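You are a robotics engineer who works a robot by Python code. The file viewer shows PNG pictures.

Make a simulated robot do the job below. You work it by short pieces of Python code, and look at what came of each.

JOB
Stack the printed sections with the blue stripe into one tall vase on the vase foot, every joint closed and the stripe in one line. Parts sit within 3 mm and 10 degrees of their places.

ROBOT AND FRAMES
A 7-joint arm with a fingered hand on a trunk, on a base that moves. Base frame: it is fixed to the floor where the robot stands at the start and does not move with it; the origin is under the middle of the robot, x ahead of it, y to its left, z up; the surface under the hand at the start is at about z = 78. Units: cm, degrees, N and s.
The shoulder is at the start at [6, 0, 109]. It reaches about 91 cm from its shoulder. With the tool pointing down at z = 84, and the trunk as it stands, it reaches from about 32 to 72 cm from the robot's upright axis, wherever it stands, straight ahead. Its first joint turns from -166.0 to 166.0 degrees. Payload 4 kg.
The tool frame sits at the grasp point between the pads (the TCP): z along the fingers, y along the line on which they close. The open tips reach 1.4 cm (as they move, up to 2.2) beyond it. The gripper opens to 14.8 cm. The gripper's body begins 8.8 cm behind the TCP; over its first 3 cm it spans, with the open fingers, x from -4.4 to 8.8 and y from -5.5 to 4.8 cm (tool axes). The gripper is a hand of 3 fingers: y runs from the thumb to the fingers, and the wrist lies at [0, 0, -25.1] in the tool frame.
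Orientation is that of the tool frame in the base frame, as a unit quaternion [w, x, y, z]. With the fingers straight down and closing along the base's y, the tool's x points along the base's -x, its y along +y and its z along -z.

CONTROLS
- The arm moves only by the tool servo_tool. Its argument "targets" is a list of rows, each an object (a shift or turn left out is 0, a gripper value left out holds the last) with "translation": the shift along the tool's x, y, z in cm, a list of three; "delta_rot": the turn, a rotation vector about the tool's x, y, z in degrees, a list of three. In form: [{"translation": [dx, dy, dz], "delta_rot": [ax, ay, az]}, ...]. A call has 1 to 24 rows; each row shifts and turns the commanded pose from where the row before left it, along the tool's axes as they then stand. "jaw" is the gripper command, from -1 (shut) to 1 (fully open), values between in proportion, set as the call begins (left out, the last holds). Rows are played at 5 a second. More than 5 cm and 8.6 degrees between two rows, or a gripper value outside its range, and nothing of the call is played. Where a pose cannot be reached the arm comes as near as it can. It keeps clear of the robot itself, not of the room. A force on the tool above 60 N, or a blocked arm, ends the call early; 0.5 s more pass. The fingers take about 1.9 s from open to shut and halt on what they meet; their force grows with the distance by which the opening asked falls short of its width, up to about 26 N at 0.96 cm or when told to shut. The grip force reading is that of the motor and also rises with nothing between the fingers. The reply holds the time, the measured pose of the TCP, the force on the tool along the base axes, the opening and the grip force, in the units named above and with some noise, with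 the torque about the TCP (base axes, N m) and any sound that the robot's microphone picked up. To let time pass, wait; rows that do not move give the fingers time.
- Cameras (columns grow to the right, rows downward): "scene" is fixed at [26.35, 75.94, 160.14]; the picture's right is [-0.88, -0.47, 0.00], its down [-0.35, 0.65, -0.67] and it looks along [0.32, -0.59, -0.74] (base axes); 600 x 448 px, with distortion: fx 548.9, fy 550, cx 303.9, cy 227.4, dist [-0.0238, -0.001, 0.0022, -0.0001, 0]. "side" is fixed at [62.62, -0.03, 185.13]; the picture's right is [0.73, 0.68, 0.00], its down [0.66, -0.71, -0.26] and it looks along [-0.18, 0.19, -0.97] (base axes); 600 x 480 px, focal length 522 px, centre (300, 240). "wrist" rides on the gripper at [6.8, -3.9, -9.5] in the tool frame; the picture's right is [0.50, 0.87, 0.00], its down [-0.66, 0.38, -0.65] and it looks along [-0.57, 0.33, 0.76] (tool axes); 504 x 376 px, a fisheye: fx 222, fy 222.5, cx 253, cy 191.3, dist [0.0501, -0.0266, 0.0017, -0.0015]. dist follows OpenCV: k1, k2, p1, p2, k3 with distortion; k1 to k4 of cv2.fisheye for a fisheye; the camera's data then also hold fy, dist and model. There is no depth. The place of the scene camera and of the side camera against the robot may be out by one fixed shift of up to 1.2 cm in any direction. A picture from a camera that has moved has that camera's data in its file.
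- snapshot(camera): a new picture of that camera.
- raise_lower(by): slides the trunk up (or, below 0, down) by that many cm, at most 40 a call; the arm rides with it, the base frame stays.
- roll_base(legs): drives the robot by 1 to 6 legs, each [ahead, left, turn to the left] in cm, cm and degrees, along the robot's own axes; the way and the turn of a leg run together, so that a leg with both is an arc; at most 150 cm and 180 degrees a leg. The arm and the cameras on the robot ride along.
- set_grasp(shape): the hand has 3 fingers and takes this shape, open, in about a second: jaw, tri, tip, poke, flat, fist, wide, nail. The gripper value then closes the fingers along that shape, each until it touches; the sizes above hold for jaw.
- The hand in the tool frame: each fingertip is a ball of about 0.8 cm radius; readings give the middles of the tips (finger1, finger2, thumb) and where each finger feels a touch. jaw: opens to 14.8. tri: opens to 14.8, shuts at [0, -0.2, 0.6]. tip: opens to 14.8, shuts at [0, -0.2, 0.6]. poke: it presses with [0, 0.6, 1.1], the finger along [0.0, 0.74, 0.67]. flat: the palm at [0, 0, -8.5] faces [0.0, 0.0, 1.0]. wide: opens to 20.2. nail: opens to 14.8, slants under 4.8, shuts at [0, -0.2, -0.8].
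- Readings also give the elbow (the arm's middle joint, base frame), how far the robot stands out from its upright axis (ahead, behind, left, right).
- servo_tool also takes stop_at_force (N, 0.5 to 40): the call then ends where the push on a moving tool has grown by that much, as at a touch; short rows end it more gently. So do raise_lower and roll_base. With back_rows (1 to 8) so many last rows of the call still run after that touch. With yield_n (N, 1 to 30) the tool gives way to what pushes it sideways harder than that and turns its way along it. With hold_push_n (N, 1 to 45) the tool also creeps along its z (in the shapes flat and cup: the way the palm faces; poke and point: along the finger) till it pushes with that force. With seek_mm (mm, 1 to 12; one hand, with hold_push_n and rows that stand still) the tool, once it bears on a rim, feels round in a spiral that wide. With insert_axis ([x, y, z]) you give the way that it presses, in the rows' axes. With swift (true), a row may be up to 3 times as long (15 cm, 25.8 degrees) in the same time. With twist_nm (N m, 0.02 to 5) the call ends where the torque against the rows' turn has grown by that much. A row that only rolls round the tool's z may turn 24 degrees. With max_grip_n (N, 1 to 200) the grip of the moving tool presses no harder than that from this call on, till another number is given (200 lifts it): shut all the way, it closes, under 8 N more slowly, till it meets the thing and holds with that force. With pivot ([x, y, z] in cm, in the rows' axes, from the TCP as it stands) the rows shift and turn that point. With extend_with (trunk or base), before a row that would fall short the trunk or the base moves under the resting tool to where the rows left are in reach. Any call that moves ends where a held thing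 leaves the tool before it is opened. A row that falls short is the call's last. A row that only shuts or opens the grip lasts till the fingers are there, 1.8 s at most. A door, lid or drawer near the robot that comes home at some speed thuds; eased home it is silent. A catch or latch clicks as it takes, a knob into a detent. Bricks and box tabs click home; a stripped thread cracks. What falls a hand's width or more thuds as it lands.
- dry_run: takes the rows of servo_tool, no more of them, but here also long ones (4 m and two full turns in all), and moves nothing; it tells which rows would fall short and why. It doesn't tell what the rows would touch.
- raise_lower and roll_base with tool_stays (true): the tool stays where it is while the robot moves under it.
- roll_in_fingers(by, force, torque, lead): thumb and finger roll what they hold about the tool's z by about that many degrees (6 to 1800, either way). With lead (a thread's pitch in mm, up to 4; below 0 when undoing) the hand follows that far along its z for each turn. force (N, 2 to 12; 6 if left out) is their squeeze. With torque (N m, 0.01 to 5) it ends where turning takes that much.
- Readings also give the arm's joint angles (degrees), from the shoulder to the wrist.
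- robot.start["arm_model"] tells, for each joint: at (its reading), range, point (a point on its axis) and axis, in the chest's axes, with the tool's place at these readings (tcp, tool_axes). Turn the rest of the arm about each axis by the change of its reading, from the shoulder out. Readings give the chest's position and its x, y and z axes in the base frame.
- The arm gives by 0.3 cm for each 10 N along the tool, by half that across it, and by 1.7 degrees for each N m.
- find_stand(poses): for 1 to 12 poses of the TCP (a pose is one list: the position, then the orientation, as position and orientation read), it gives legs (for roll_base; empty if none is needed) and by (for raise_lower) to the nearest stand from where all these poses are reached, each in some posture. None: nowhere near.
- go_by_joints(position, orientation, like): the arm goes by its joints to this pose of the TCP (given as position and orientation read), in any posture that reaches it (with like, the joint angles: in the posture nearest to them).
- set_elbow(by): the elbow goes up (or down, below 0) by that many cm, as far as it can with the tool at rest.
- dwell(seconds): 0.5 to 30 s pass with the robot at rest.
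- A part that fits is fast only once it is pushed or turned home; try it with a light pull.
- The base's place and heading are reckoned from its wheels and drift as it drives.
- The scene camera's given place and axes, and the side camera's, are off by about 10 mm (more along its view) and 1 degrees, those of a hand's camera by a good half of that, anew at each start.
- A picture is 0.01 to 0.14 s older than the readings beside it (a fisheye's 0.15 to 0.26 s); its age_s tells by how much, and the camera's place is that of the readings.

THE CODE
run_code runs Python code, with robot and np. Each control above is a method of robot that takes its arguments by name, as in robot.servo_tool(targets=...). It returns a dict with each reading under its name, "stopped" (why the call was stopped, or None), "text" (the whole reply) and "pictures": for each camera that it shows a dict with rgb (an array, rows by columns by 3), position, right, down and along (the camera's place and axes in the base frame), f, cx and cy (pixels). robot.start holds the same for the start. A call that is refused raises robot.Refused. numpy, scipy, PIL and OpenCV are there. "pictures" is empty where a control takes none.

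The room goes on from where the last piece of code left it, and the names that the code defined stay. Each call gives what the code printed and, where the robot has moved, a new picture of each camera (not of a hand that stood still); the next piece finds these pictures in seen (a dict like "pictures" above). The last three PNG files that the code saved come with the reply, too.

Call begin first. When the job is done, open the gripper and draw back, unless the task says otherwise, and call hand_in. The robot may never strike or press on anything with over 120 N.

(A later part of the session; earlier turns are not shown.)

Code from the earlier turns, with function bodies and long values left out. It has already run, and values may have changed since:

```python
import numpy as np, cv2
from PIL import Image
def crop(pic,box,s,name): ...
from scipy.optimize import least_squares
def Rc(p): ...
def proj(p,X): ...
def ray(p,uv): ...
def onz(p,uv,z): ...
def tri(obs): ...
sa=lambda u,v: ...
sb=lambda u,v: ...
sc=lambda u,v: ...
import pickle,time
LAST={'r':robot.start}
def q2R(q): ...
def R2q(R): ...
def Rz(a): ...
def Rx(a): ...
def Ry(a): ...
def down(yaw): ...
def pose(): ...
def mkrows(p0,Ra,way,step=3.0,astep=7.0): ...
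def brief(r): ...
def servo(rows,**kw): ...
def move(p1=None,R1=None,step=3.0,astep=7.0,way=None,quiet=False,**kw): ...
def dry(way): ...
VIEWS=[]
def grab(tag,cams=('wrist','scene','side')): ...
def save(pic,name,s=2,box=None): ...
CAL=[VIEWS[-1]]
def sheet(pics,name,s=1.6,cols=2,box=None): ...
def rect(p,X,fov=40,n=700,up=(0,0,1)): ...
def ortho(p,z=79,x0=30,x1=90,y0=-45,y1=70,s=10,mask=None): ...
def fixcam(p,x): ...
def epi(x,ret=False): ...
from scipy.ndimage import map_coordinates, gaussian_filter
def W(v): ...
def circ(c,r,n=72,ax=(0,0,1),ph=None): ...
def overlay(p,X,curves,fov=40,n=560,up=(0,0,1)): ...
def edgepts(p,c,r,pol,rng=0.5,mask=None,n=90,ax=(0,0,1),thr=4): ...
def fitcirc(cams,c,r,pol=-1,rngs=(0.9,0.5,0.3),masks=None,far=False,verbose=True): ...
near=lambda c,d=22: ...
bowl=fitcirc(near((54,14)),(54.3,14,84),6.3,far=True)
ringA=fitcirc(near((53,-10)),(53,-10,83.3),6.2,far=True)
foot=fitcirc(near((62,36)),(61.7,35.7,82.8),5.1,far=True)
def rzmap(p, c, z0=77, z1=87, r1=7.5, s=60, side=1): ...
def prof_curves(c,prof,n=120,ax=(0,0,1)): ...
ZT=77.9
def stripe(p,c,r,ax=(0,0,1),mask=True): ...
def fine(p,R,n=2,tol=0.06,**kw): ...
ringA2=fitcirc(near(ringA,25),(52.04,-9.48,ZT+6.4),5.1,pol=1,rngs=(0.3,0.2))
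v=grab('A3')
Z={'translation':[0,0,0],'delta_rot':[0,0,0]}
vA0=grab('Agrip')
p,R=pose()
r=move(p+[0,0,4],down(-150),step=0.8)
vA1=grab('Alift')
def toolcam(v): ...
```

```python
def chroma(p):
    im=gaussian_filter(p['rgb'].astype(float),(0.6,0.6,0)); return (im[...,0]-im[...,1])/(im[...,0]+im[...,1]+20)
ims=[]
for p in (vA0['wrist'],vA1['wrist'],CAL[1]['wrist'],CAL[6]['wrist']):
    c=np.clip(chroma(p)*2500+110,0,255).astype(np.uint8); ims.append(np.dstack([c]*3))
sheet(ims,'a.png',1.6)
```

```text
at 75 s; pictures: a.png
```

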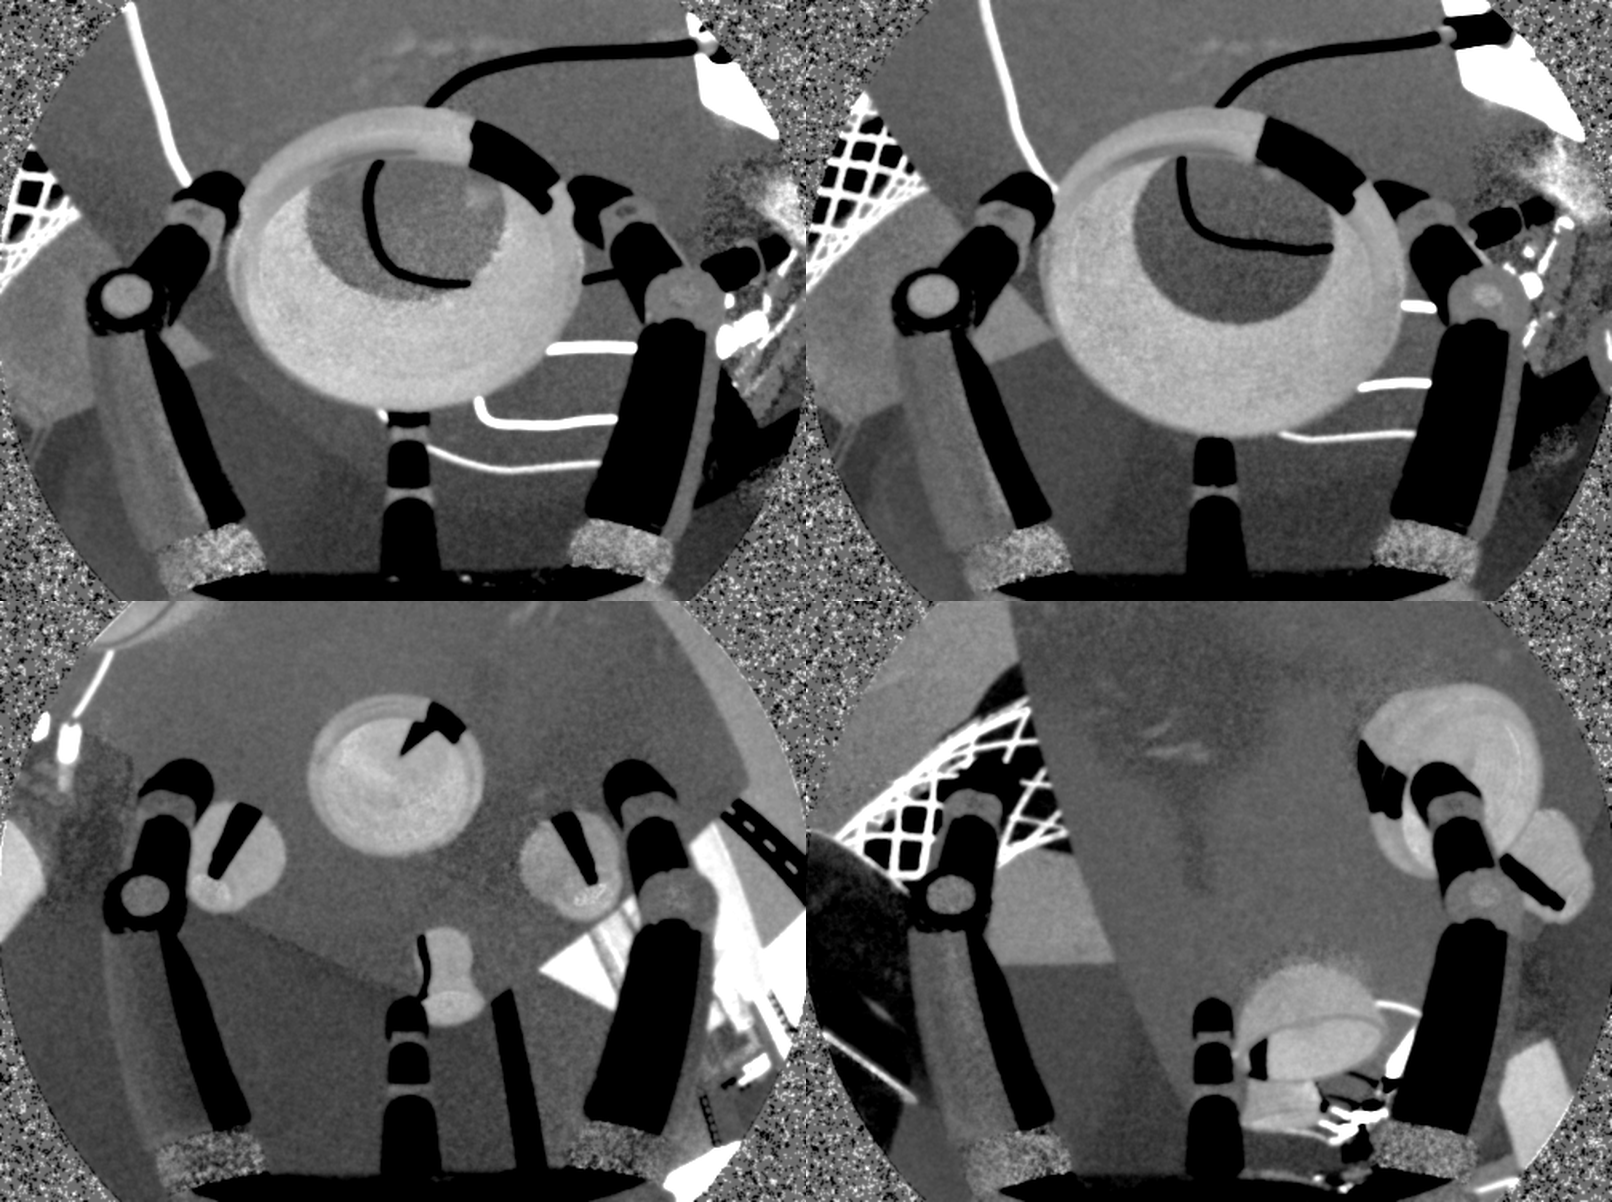

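```python
def edges(p,thr=0.010,lo=-0.04,hi=0.07):
    key='_e%.3f'%thr
    c=chroma(p); im=gaussian_filter(p['rgb'].astype(float),(0.5,0.5,0)); lin=im[...,0]-im[...,1]
    m=(c>thr).astype(np.uint8); m=cv2.morphologyEx(m,cv2.MORPH_OPEN,np.ones((3,3),np.uint8))
    cs,_=cv2.findContours(m,cv2.RETR_LIST,cv2.CHAIN_APPROX_NONE)
    pts=np.vstack([k[:,0,:] for k in cs if len(k)>25]).astype(float)
    g=gaussian_filter(m.astype(float),1.5); gy,gx=np.gradient(g)
    n=-np.stack([gx[pts[:,1].astype(int),pts[:,0].astype(int)],gy[pts[:,1].astype(int),pts[:,0].astype(int)]],1); n/=np.linalg.norm(n,axis=1)[:,None]+1e-9
    ds=np.linspace(-2.5,3.5,25); S=pts[:,None]+ds[None,:,None]*n[:,None]
    C=map_coordinates(c,[S[...,1],S[...,0]],order=1,mode='nearest'); L=map_coordinates(lin,[S[...,1],S[...,0]],order=1,mode='nearest')
    ok=(C.min(1)>lo)&(C.max(1)<hi)&(C[:,0]>thr+0.004)&(C[:,-1]<thr-0.006)
    a=L[:,:3].mean(1);b=L[:,-3:].mean(1); fr=np.clip((L-b[:,None])/(a-b+1e-9)[:,None],0,1)
    off=ds[0]+(fr.sum(1)-0.5*(fr[:,0]+fr[:,-1]))*(ds[1]-ds[0])
    P_=pts+off[:,None]*n
    if p.get('model')=='fisheye': ok&=np.hypot(P_[:,0]-253,P_[:,1]-191)<235
    return P_[ok]
def sdf2(r,z,segs):
    d=np.full(r.shape,1e9)
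    for (z0,r0,z1,r1,t) in segs:
        dz,dr=z1-z0,r1-r0; h=np.clip(((z-z0)*dz+(r-r0)*dr)/(dz*dz+dr*dr+1e-12),0,1)
        d=np.minimum(d,np.hypot(z-z0-h*dz,r-r0-h*dr)-t)
    return d
def raysd(O,D,c,ax,segs,hc=3.2,span=8.0):
    ax=np.array(ax,float)/np.linalg.norm(ax); c=np.array(c,float); O=O-c
    t0=np.sum((ax*hc-O)*D,1)
    def ev(T):
        X=O[:,None]+D[:,None]*T[...,None]; z=X@ax; r=np.sqrt(np.maximum((X*X).sum(-1)-z*z,0)); return sdf2(r,z,segs)
    T=t0[:,None]+np.linspace(-span,span,65); d=ev(T); k=d.argmin(1); tb=T[np.arange(len(T)),k]
    T=tb[:,None]+np.linspace(-span/32,span/32,11); d=ev(T)
    return d.min(1),tb
def mkseg(outer,H,sp=None,t=0.26,floor=False):
    # outer: radii at equally spaced heights 0..H ; sp=(outer radius,height) of the lip
    zs=np.linspace(t*0.6,H-t*0.6,len(outer)); rs=np.array(outer)-t
    S=[(zs[i],rs[i],zs[i+1],rs[i+1],t) for i in range(len(rs)-1)]
    if sp is not None:
        S+=[(H-t,rs[-1],H-t,sp[0]-t,t),(H-t,sp[0]-t,H+sp[1]-t,sp[0]-t,t)]
    if floor: S+=[(t,0,t,rs[0],t)]
    return S
EC={}
def vedges(v,cam='wrist'):
    k=(id(v),cam)
    if k not in EC: EC[k]=edges(v[cam])
    return EC[k]
def gather(views,c,ax,segs,gate=0.5,sub=2,camf=W,hc=3.2):
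    O=[];D=[];Id=[];UV=[]
    for i,v in enumerate(views):
        p=camf(v); e=vedges(v)[::sub]; d=ray(p,e); o=np.tile(p['position'],(len(d),1))
        cc=np.array(c)+np.array(ax)*hc-p['position']; k=(np.linalg.norm(np.cross(d,cc),axis=1)<9)&(d@cc>0)
        if k.sum()==0: continue
        s,_=raysd(o[k],d[k],c,ax,segs,hc); g=(abs(s)<gate)&(s>-0.235)
        O.append(o[k][g]);D.append(d[k][g]);Id+=[i]*g.sum();UV.append(e[k][g])
    return np.vstack(O),np.vstack(D),np.array(Id),np.vstack(UV)
def fitprofile(views,xy,par,build,flip=False,gates=(0.5,0.3),sig=0.3):
    x=np.r_[xy,par]; x0=x.copy()
    def geo(x):
        if flip: return (x[0],x[1],ZT+x[-3]+x[-1]),(0,0,-1)
        return (x[0],x[1],ZT),(0,0,1)
    for gate in gates:
        O,D,Id,_=gather(views,*geo(x),build(x[2:]),gate,3)
        f=lambda x:np.r_[raysd(O,D,*geo(x),build(x[2:]))[0],(x-x0)/sig*0.07]
        s=least_squares(f,x,loss='cauchy',f_scale=0.07,diff_step=None,x_scale=0.1,max_nfev=15); x=s.x
    print(np.round(x,2),len(O),'med',np.round(np.median(abs(s.fun)),3)); return x
bld=lambda q:mkseg(q[:-3],q[-3],(q[-2],q[-1]))
nv=lambda c,d:[v for v in CAL if np.hypot(*(v['wrist']['position'][:2]-np.array(c[:2])))<d]
t=time.time()
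xA=fitprofile(nv(ringA,32)+[VIEWS[-3]],(52.15,-9.55),[5.15,5.2,5.45,5.85,6.2,5.8,5.55,0.85],bld)
xF=fitprofile(nv(foot,30),(61.5,35.55),[3.7,4.2,4.7,5.05,5.2,5.4,4.55,0.85],lambda q:mkseg(q[:-3],q[-3],(q[-2],q[-1]),floor=True))
xB=fitprofile(nv(bowl,32),(54.03,14.36),[6.33,6.3,6.05,5.45,4.5,5.95,3.7,0.85],bld,flip=True)
print(time.time()-t)
```

```text
[52.16 -9.6   5.25  5.15  5.78  5.85  6.21  5.8   5.63  0.76] 1114 med 0.05
[61.48 35.57  3.93  4.28  4.49  4.97  5.19  5.37  4.54  0.91] 832 med 0.057
[54.05 14.34  6.43  6.41  6.14  5.69  4.73  5.57  3.82  0.97] 1109 med 0.066
7.736684322357178
at 75 s; pictures: none, as the robot has not moved
```

```python
SA=mkseg([5.22,5.25,5.55,5.9,6.21],5.8,(5.62,0.8)); SF=mkseg(xF[2:7],5.37,(4.55,0.85),floor=True); SB=mkseg([6.38,6.36,6.12,5.62,4.7],5.75,(3.85,0.9))
def fitpose(views,c,ax,segs,camf=W,gates=(0.8,0.4,0.25),fixax=False,fixz=False,hc=3.2,quiet=False):
    c=np.array(c,float);ax=np.array(ax,float);ax/=np.linalg.norm(ax)
    u=np.cross(ax,[1,0,0] if abs(ax[0])<.8 else [0,1,0]);u/=np.linalg.norm(u);w=np.cross(ax,u)
    def geo(x):
        a=ax+(0 if fixax else (x[3]*u+x[4]*w)/5);a=a/np.linalg.norm(a); m=c+ax*hc+x[:3]*[1,1,0 if fixz else 1]; return m-a*hc,a
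    x=np.zeros(5)
    for gate in gates:
        O,D,Id,UV=gather(views,*geo(x),segs,gate,1,camf,hc)
        s=least_squares(lambda x:np.r_[raysd(O,D,*geo(x),segs,hc)[0],x*0.02],x,loss='cauchy',f_scale=0.07,max_nfev=20); x=s.x
    c2,a2=geo(x)
    if not quiet: print('base centre',np.round(c2,2),'axis',np.round(a2,3),'n',len(O),'med',np.round(np.median(abs(s.fun)),3))
    fitpose.UV=UV;fitpose.Id=Id
    return c2,a2
def showfit(v,c,ax,segs,camf=W,s=3,box=(90,20,420,340),UV=None):
    p=camf(v); img=np.array(Image.fromarray(p['rgb']).resize((p['rgb'].shape[1]*s,p['rgb'].shape[0]*s),Image.LANCZOS))
    u,vv=np.meshgrid(np.arange(box[0],box[2],2.),np.arange(box[1],box[3],2.)); d=ray(p,np.stack([u.ravel(),vv.ravel()],1))
    sd=raysd(np.tile(p['position'],(len(d),1)),d,c,ax,segs)[0].reshape(u.shape)
    big=cv2.resize(sd,None,fx=2*s,fy=2*s,interpolation=cv2.INTER_LINEAR)
    cs,_=cv2.findContours((big<0).astype(np.uint8),cv2.RETR_LIST,cv2.CHAIN_APPROX_NONE)
    for k in cs:
        for q in k[::7,0]: cv2.circle(img,(int(q[0]+box[0]*s-s/2),int(q[1]+box[1]*s-s/2)),1,(255,0,0),-1)
    if UV is not None:
        for q in UV[::2]: cv2.circle(img,(int((q[0]+.5)*s),int((q[1]+.5)*s)),1,(0,255,0),-1)
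    return img[box[1]*s:box[3]*s,box[0]*s:box[2]*s]
c0,a0=fitpose([vA0],(0,0,5.65),(0,0,-1),SA,toolcam); i0=showfit(vA0,c0,a0,SA,toolcam,UV=fitpose.UV)
c1,a1=fitpose([vA1],(0,0.5,5.2),(0,0,-1),SA,toolcam,gates=(1.2,0.8,0.4,0.25)); i1=showfit(vA1,c1,a1,SA,toolcam,UV=fitpose.UV)
sheet([i0,i1],'a.png',0.85)
```

```text
base centre [-0.16  0.07  5.66] axis [ 0.     0.002 -1.   ] n 597 med 0.022
base centre [-0.34  1.05  4.79] axis [ 0.015 -0.199 -0.98 ] n 682 med 0.019
at 75 s; pictures: a.png
```

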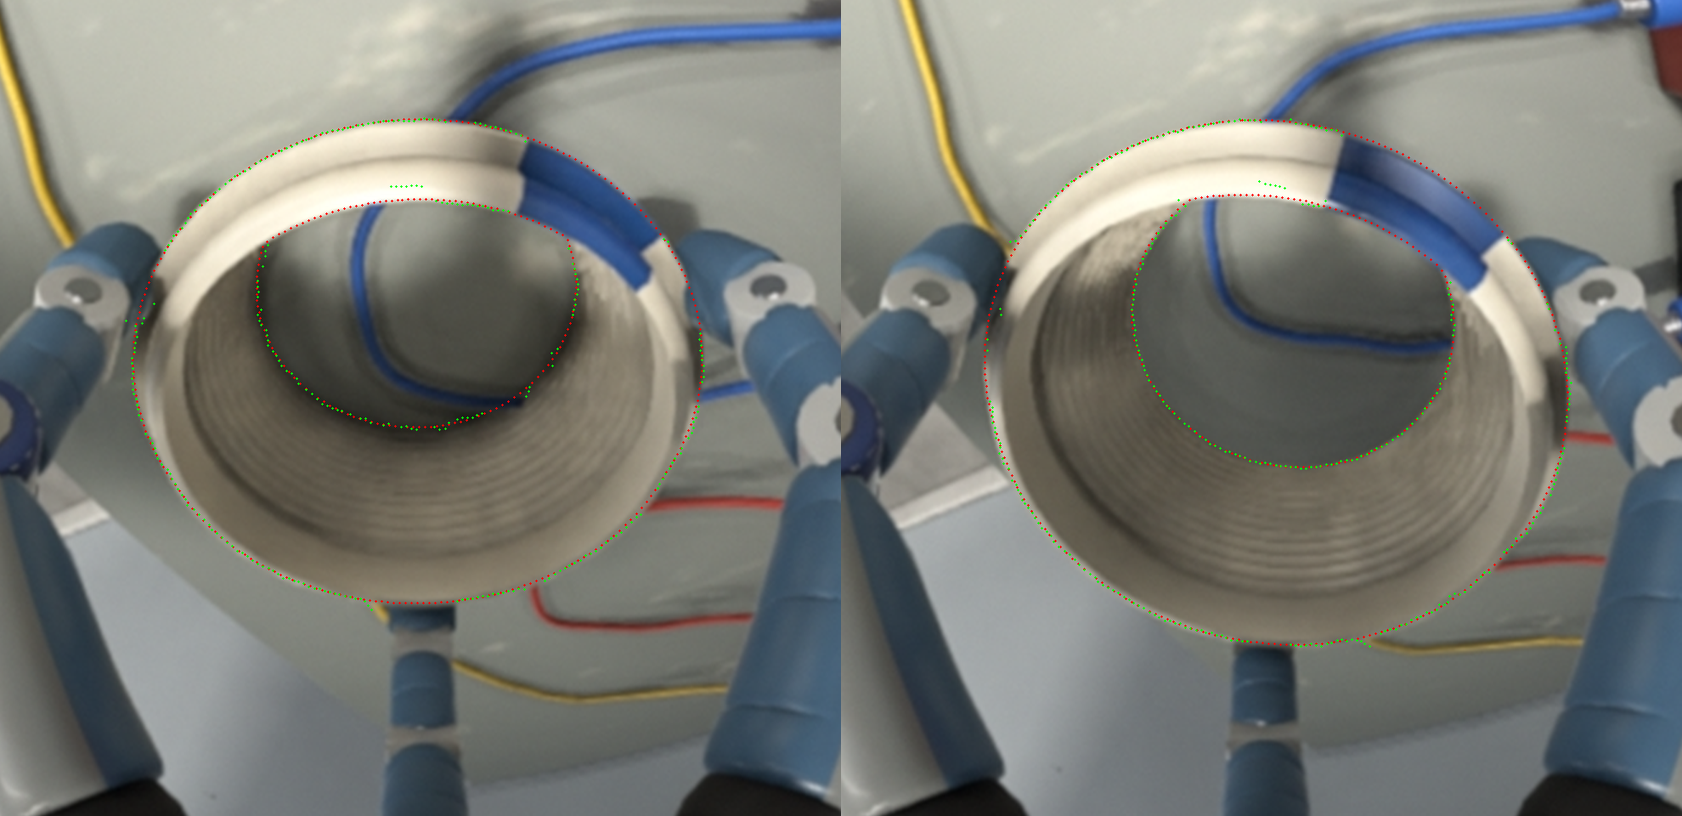

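```python
def stripevec(v,c,ax,z,r,camf=toolcam,mask=None):
    s=stripe(camf(v),np.array(c)+np.array(ax)*z,r,ax,mask)
    if s is None: return None
    return circ((0,0,0),1,ax=ax,ph=np.radians([s[0]]))[0],s[1]
def placepose(c,a,s,target,ang):
    s=s-a*(s@a); s/=np.linalg.norm(s); A=np.stack([s,np.cross(a,s),a],1)
    R=Rz(ang)@A.T; return np.array(target,float)-R@c,R
print(stripevec(vA0,c0,a0,6.5,5.35),stripevec(vA1,c1,a1,6.5,5.35),stripevec(vA1,c1,a1,5.8,5.9))
sA=stripevec(vA1,c1,a1,6.5,5.35)[0]
FOOT=np.array([61.48,35.57]); ANG=174.7
p,R=placepose(c1,a1,sA,(48,33,91),ANG); print(p,R)
r=move(way=[((52.2,-9.6,96),down(-150)),((50,12,97),down(-80)),(p,R)],step=2,astep=5)
r=robot.set_elbow(by=15); LAST['r']=r
v=grab('Acarry'); print(v['r']['fingertips'],v['r']['touch'],v['r']['joint angles'])
c1,a1=fitpose([v],c1,a1,SA,toolcam); print(stripevec(v,c1,a1,6.5,5.35))
sheet([showfit(v,c1,a1,SA,toolcam,UV=fitpose.UV)],'a.png',0.85,1)
```

```text
(array([9.99993822e-01, 3.49064507e-03, 4.14018741e-04]), np.float64(28.0)) (array([ 0.99782218, -0.05982855,  0.02777468]), np.float64(28.5)) (array([ 0.99722438, -0.06836246,  0.0294977 ]), np.float64(27.5))
[47.72529319 32.97025729 95.90202465] [[-0.98763056  0.14992857 -0.04590532]
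 [ 0.1560458   0.96847965 -0.19415681]
 [ 0.01534871 -0.19891854 -0.97989583]]
t 82.2 pos [47.75, 33.06, 95.73] z_tool [-0.043 -0.192 -0.98 ] yaw -9.0 F [-0.1, -0.3, -2.4] T [0.01, -0.02, 0.0] gap 11.7 grip 9.8 stop None
[[5.38, 2.83, 0.65], [-5.62, 3.07, 0.7], [0.05, -6.94, 0.66]] [[4.92, 2.54, 0.54], [-5.24, 2.78, 0.6], [-0.14, -6.36, 0.59]] [-9.9, 14.0, 10.7, 121.5, -15.5, 51.9, -50.5]
base centre [-0.29  0.94  4.8 ] axis [ 0.012 -0.209 -0.978] n 497 med 0.027
(array([ 0.99756037, -0.06481627,  0.02592592]), np.float64(28.0))
at 83 s; pictures: scene, wrist, side, a.png
```

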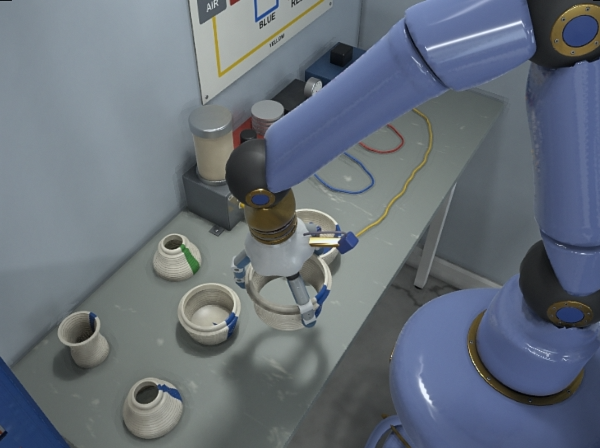

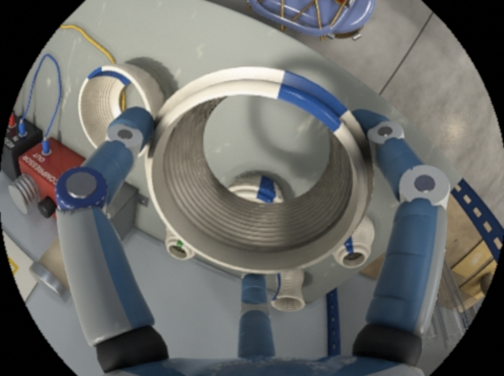

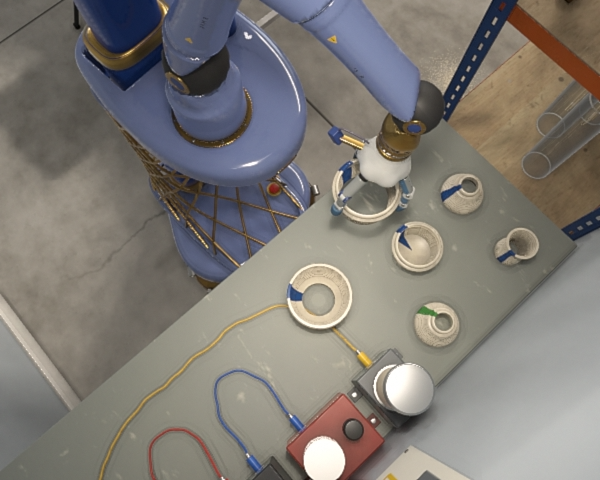

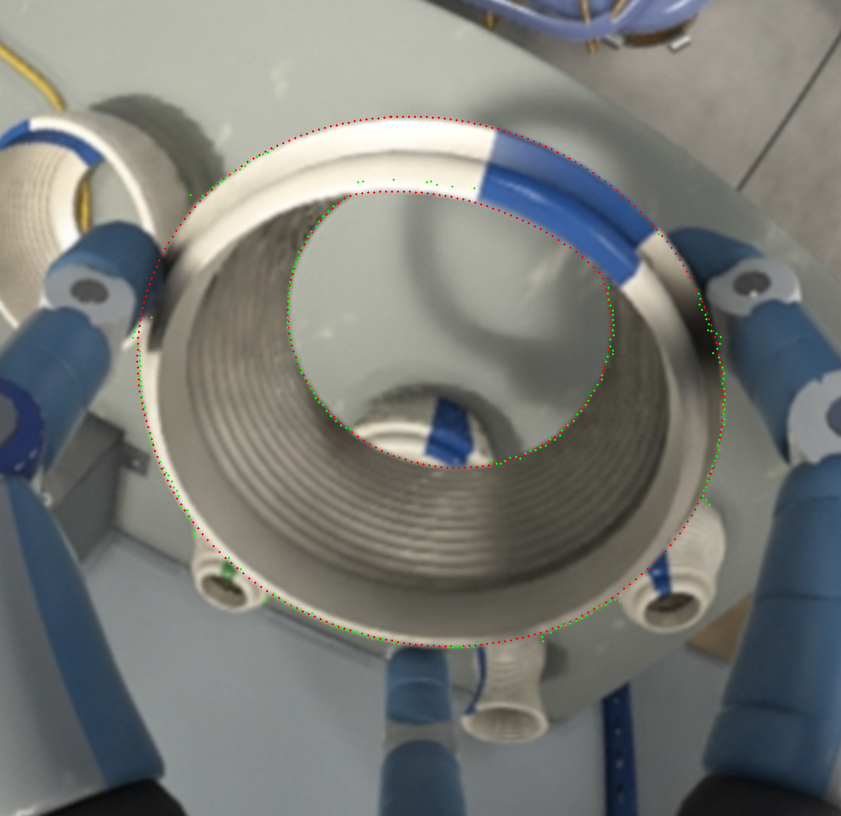

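```python
sA=stripevec(v,c1,a1,6.5,5.35)[0]
def held(c,a):
    p,R=pose(); return np.round(p+R@c,2),np.round(R@a,3)
p,R=placepose(c1,a1,sA,(*FOOT,88),ANG); r=move(p,R,step=2)
p,R=placepose(c1,a1,sA,(*FOOT,85.1),ANG); r=move(p,R,step=0.7,stop_at_force=3)
v=grab('Aover'); print(v['r']['fingertips'],held(c1,a1))
sheet([overlay(W(v),(*FOOT,86),prof_curves((*FOOT,ZT),[(6.05,4.03),(6.05,4.55),(0.5,3.4)],90)+[circ(held(c1,a1)[0],4.7,90)],70,800)],'a.png',1,1)
sheet([v['scene']],'b.png',6,1,(150,210,280,360))
```

```text
t 85.2 pos [61.15, 35.49, 92.92] z_tool [-0.046 -0.204 -0.978] yaw -9.1 F [1.2, 1.5, -2.1] T [-0.03, 0.01, 0.01] gap 11.7 grip 10.6 stop None
t 86.8 pos [61.46, 36.02, 89.95] z_tool [-0.046 -0.202 -0.978] yaw -9.0 F [0.0, -0.3, -1.9] T [-0.01, 0.03, 0.03] gap 11.7 grip 10.1 stop None
[[5.42, 2.91, 0.71], [-5.62, 3.07, 0.7], [0.05, -6.94, 0.66]] (array([61.67, 35.9 , 85.08]), array([ 0.001, -0.002,  1.   ]))
at 87 s; pictures: scene, wrist, side, a.png, b.png
```

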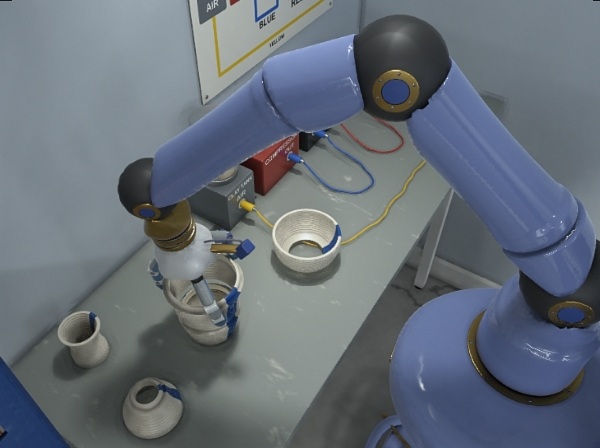

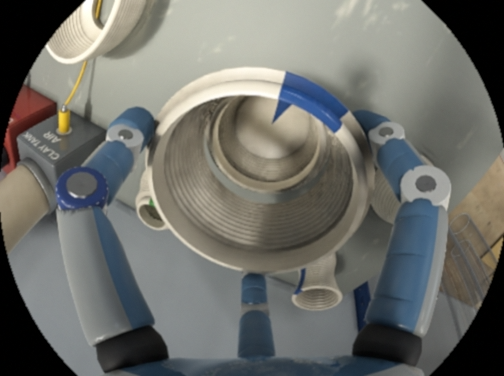

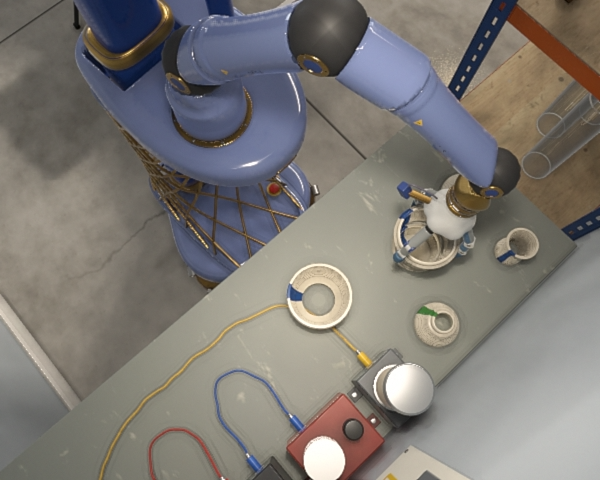

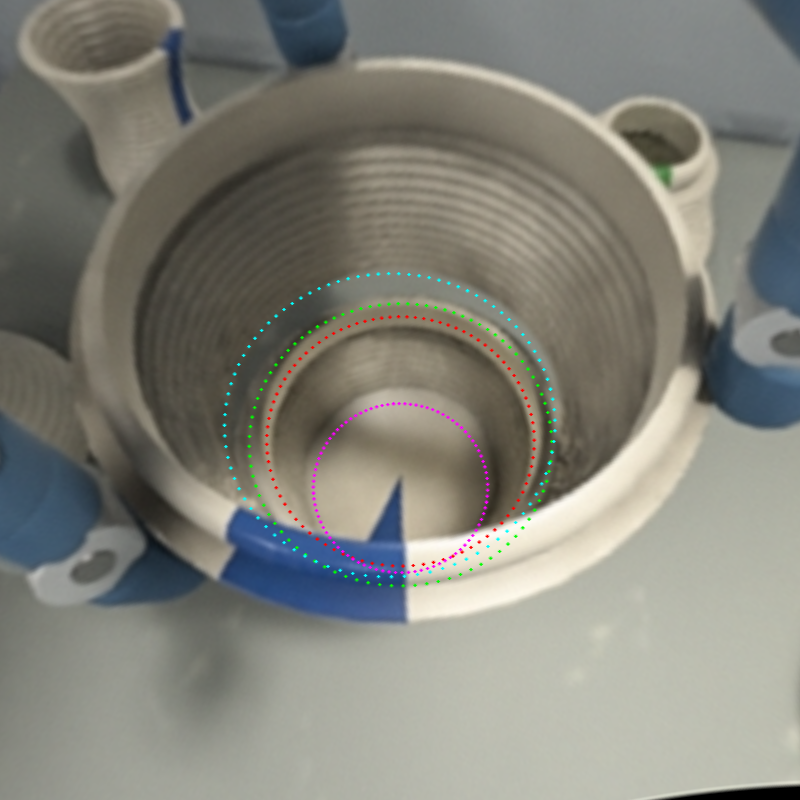

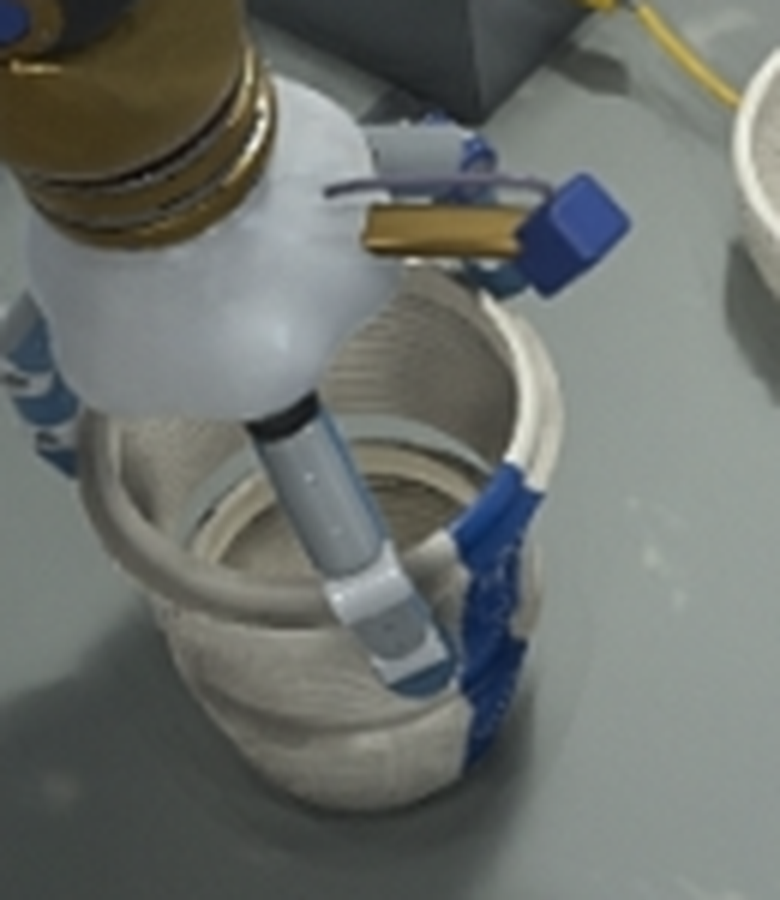

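```python
def nudge(d,**kw):
    p,R=pose(); d=np.array(d,float); n=max(1,int(np.ceil(np.linalg.norm(d)/kw.pop('step',0.5))))
    return servo([{'translation':[float(x) for x in R.T@d/n]}]*n,**kw)
def centre(c,a,xy,z=None,n=4,tol=0.05):
    for i in range(n):
        h=held(c,a)[0]; d=np.r_[np.array(xy)-h[:2],0 if z is None else z-h[2]]
        if np.linalg.norm(d[:2])<tol and abs(d[2])<0.1: break
        nudge(d*0.8); LAST['r']=robot.dwell(seconds=0.5)
    print('held',held(c,a))
centre(c1,a1,FOOT,84.5)
for i in range(8):
    r=nudge((0,0,-0.2),stop_at_force=3); r=robot.dwell(seconds=0.6); LAST['r']=r
    print(held(c1,a1)[0],r['mean force'],r['torque'],r['finger_gap'])
    if r['mean force'][2]>-0.5: break
v=grab('Aset'); print(v['r']['fingertips'])
sheet([v['scene']],'b.png',6,1,(150,210,280,360))
```

```text
held (array([61.38, 35.52, 84.42]), array([ 0.001, -0.002,  1.   ]))
[61.54 35.61 84.16] [0.06, 0.09, -2.2] [0.0, 0.02, 0.0] 11.7
[61.35 35.64 84.09] [0.06, 0.04, -1.88] [0.0, 0.03, 0.02] 11.7
[61.54 35.59 83.91] [0.1, 0.0, -2.29] [0.01, -0.02, 0.01] 11.7
[61.3  35.55 83.68] [0.26, -0.23, -2.01] [-0.02, 0.0, -0.02] 11.64
[61.46 35.57 83.48] [0.0, 0.27, -1.78] [-0.02, 0.01, 0.0] 11.64
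[61.47 35.49 83.31] [-0.07, 0.3, -2.26] [-0.01, -0.03, -0.01] 11.64
[61.45 35.59 83.2 ] [-0.58, 0.39, 0.59] [-0.06, 0.0, -0.02] 11.64
[[5.42, 2.91, 0.71], [-5.62, 3.07, 0.7], [0.05, -6.94, 0.66]]
at 100 s; pictures: scene, wrist, side, b.png
```

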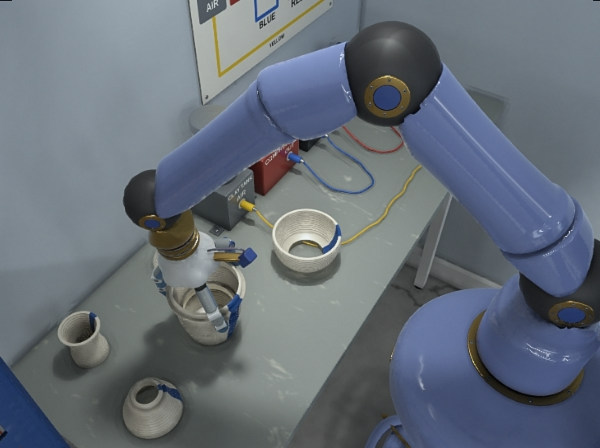

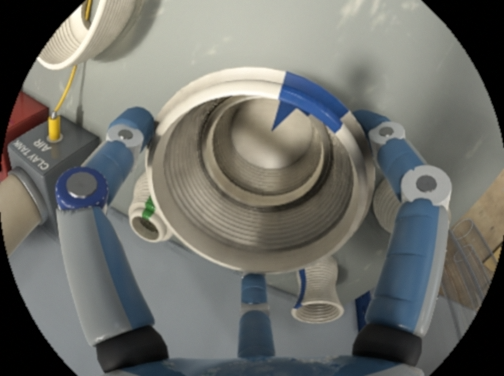

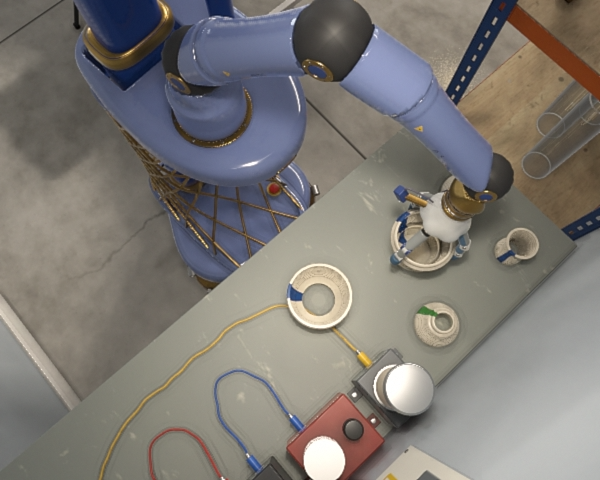

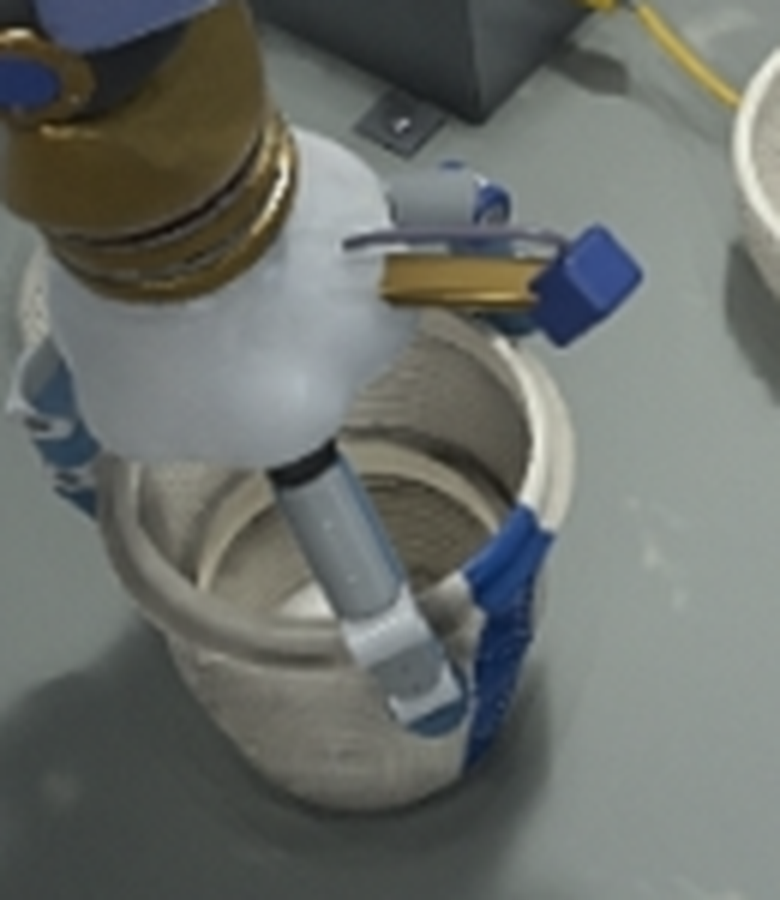

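```python
r=servo([Z]*5,jaw=1); brief(r)
p,R=pose(); r=move(p+[0,0,7],R,step=1.5,stop_at_force=4)
ST=[]
for pp,y in [((60,35.5,99),-30),((50,35,96),-30)]:
    r=move(pp,down(y)); ST.append(grab('chk'))
cA,aA=fitpose(ST,(*FOOT,83.25),(0,0,1),SA)
print([stripe(W(v),cA+aA*6.5,5.35) for v in ST])
sheet([rect(W(ST[1]),(*FOOT,84),45),rect(ST[1]['scene'],(*(FOOT+[1.5,0.5]),84),14)],'a.png',1)
```

```text
t 102.6 pos [61.29, 35.6, 87.94] z_tool [-0.046 -0.202 -0.978] yaw -9.0 F [-0.6, -0.2, -0.6] T [0.01, 0.01, 0.0] gap 14.78 grip 0.0 stop None
t 105.8 pos [61.24, 35.69, 95.01] z_tool [-0.044 -0.202 -0.978] yaw -9.0 F [0.0, -1.5, 0.0] T [0.0, 0.01, 0.01] gap 14.78 grip 0.0 stop None
t 107.1 pos [59.99, 35.59, 98.96] z_tool [-0.003 -0.003 -1.   ] yaw -29.8 F [-1.2, -0.7, 0.5] T [-0.04, 0.01, -0.01] gap 14.78 grip 0.1 stop None
t 108.8 pos [49.9, 34.97, 95.86] z_tool [ 0.001 -0.002 -1.   ] yaw -30.0 F [0.4, -0.3, -0.9] T [0.01, 0.03, 0.0] gap 14.78 grip 0.0 stop None
base centre [61.25 35.59 83.3 ] axis [0.014 0.008 1.   ] n 458 med 0.027
[(np.float64(175.5), np.float64(27.5)), (np.float64(175.0), np.float64(26.5))]
at 109 s; pictures: scene, wrist, side, a.png
```

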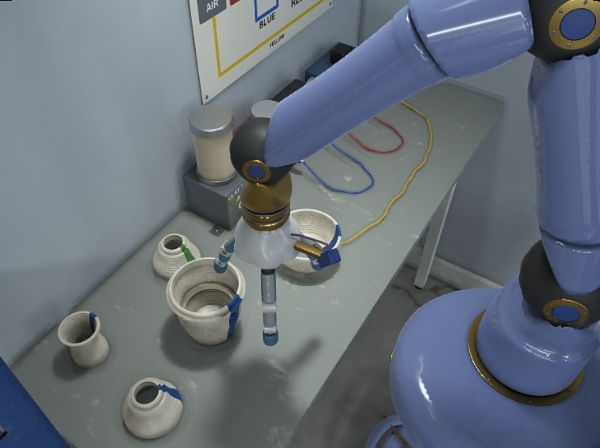

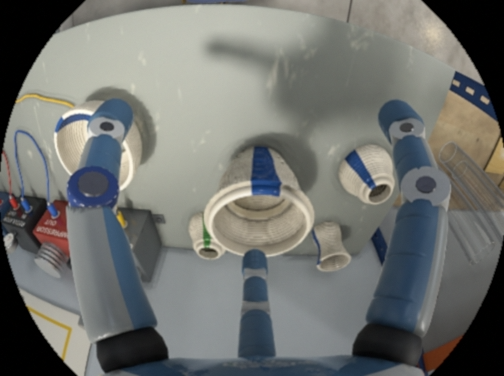

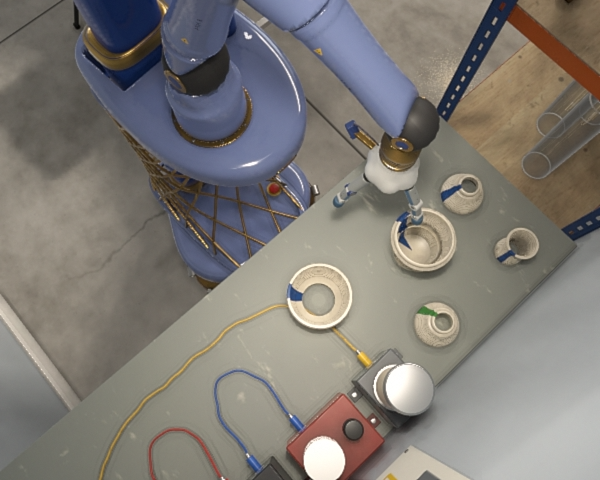

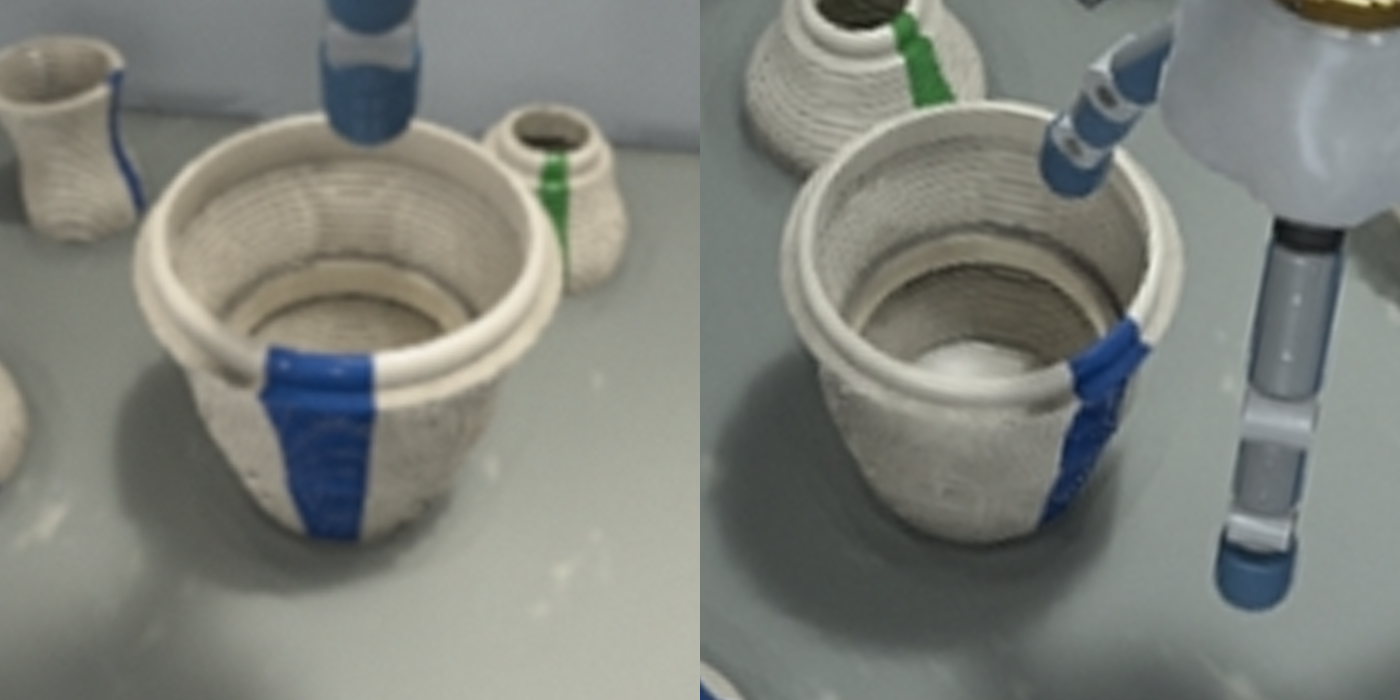

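```python
r=move((48,20,99),down(-30))
r=robot.set_grasp(shape='wide'); LAST['r']=r; print(r['fingertips'],r['finger_gap'])
pics=[]
for j in (1,0.8,0.6,0.5,0.4,0.2):
    r=servo([Z]*3,jaw=j); print(j,r['finger_gap'],r['fingertips'],r['grip_force'])
    if j in (1,0.5): v=grab('w'); pics+= [rect(v['scene'],(49,20,103),18,600),rect(W(v),(48,20,99),110,600)]
r=servo([Z]*4,jaw=1)
sheet(pics,'a.png',1)
```

```text
t 110.8 pos [48.15, 19.99, 98.91] z_tool [ 0.002  0.006 -1.   ] yaw -30.1 F [0.4, 0.2, 0.4] T [-0.02, 0.01, 0.01] gap 14.78 grip 0.1 stop None
[[9.5, 5.54, -1.14], [-9.66, 5.47, -1.2], [-0.04, -10.86, -1.32]] 20.2
1 20.17 [[9.49, 5.55, -1.21], [-9.66, 5.47, -1.2], [-0.04, -10.86, -1.32]] 0.1
0.8 18.05 [[8.53, 4.93, -0.51], [-8.52, 4.93, -0.53], [-0.1, -9.82, -0.49]] 0.1
0.6 16.0 [[7.57, 4.42, 0.22], [-7.65, 4.41, 0.21], [-0.08, -8.83, 0.26]] 0.0
0.5 14.85 [[7.11, 4.21, 0.52], [-7.18, 4.09, 0.46], [-0.07, -8.38, 0.5]] 0.1
0.4 14.26 [[6.78, 4.0, 0.65], [-6.9, 3.98, 0.6], [-0.02, -7.79, 0.59]] 0.1
0.2 11.82 [[5.85, 3.43, 0.53], [-5.91, 3.46, 0.63], [-0.06, -6.82, 0.58]] 0.0
at 123 s; pictures: scene, wrist, side, a.png
```

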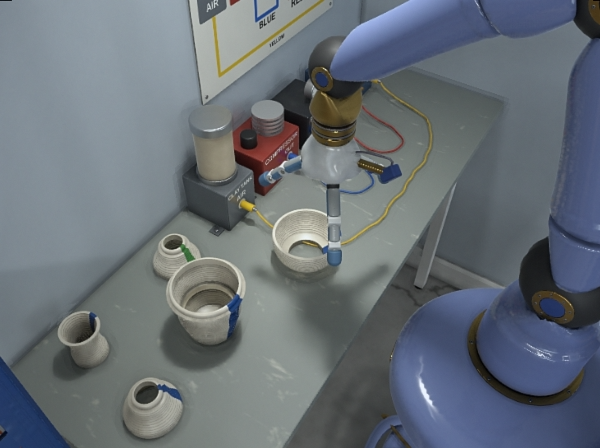

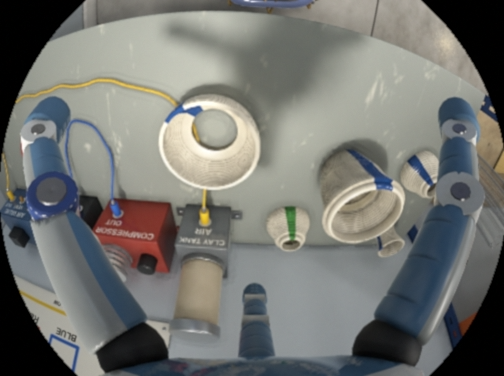

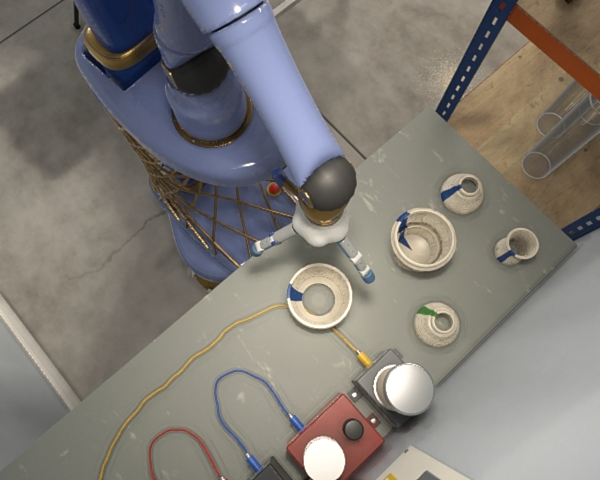

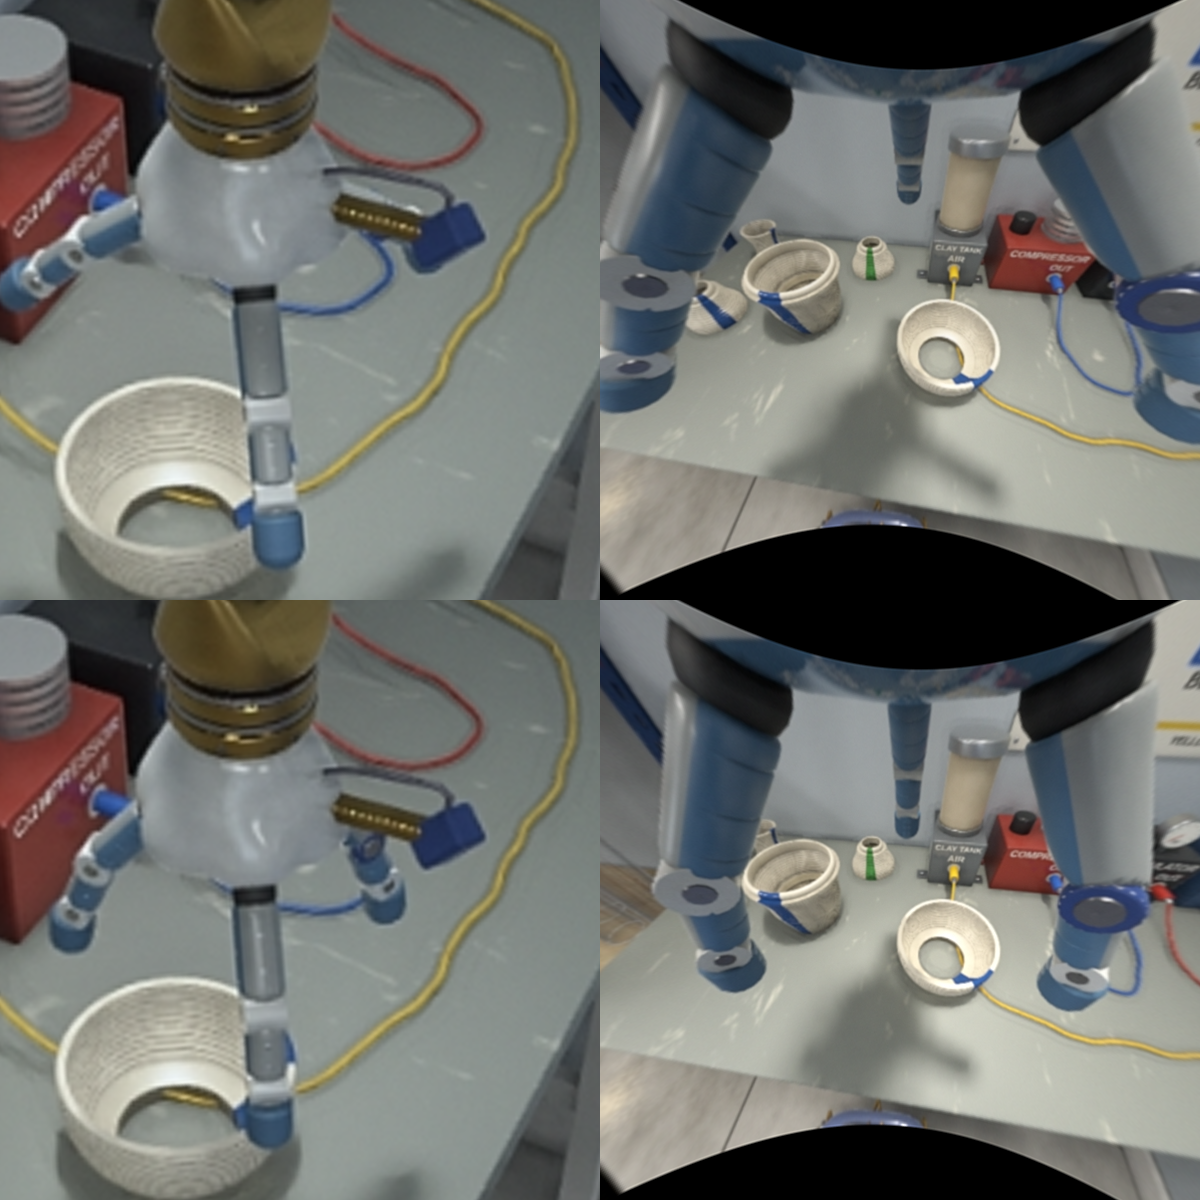

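```python
BOWL=np.array([54.05,14.34])
r=servo([Z]*2,jaw=0.8)
R=down(0); p=np.r_[BOWL,83.4]-R@np.array([0,4.2,0.5])
r=move(p+[0,0,7],R); r=move(p,R,step=1,stop_at_force=3); 
for j in (0.62,0.55,0.5,0.45,0.40):
    r=servo([Z]*4,jaw=j,max_grip_n=15); print(j,r['finger_gap'],r['grip_force'],r['fingertips'],r.get('touch'),r['mean force'])
v=grab('pinch'); vB0=v
cB,aB=fitpose([v],(0,4.2,-0.7),(0,0,1),SB,toolcam)
sheet([showfit(v,cB,aB,SB,toolcam,s=2,box=(0,0,504,376),UV=fitpose.UV),rect(v['scene'],(55.5,14,85),18,752)],'a.png',0.9)
```

```text
t 125.5 pos [54.18, 10.13, 91.06] z_tool [ 0.006  0.004 -1.   ] yaw 0.1 F [0.1, -0.8, 0.5] T [-0.02, -0.02, -0.01] gap 18.14 grip 0.0 stop None
t 128.7 pos [54.08, 10.12, 83.97] z_tool [-0.002 -0.006 -1.   ] yaw 0.0 F [0.0, -0.2, -0.5] T [0.03, 0.03, 0.01] gap 18.14 grip 0.1 stop None
0.62 15.93 0.0 [[7.94, 4.6, 0.11], [-7.92, 4.63, 0.08], [-0.09, -9.0, 0.06]] None [-0.07, 0.07, 0.25]
0.55 15.65 0.1 [[7.45, 4.32, 0.41], [-7.44, 4.3, 0.25], [-0.02, -8.67, 0.41]] None [-0.14, 0.29, 0.18]
0.5 14.84 0.1 [[7.33, 4.22, 0.51], [-7.22, 4.17, 0.49], [0.03, -8.44, 0.52]] None [0.32, 0.0, 0.33]
0.45 14.7 0.0 [[7.2, 4.08, 0.55], [-7.06, 4.1, 0.6], [0.0, -8.08, 0.59]] [[6.27, 4.05, -0.91], [-6.33, 3.93, -0.8], None] [-0.1, 0.36, 0.22]
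0.4 14.24 0.1 [[7.05, 4.24, 0.51], [-7.1, 4.21, 0.53], [0.06, -7.93, 0.57]] [[6.25, 4.27, -0.52], [-6.29, 4.02, -0.61], None] [0.34, 0.42, 0.07]
base centre [-0.15  3.84 -0.87] axis [ 0.023 -0.007  1.   ] n 369 med 0.03
at 137 s; pictures: scene, wrist, side, a.png
```

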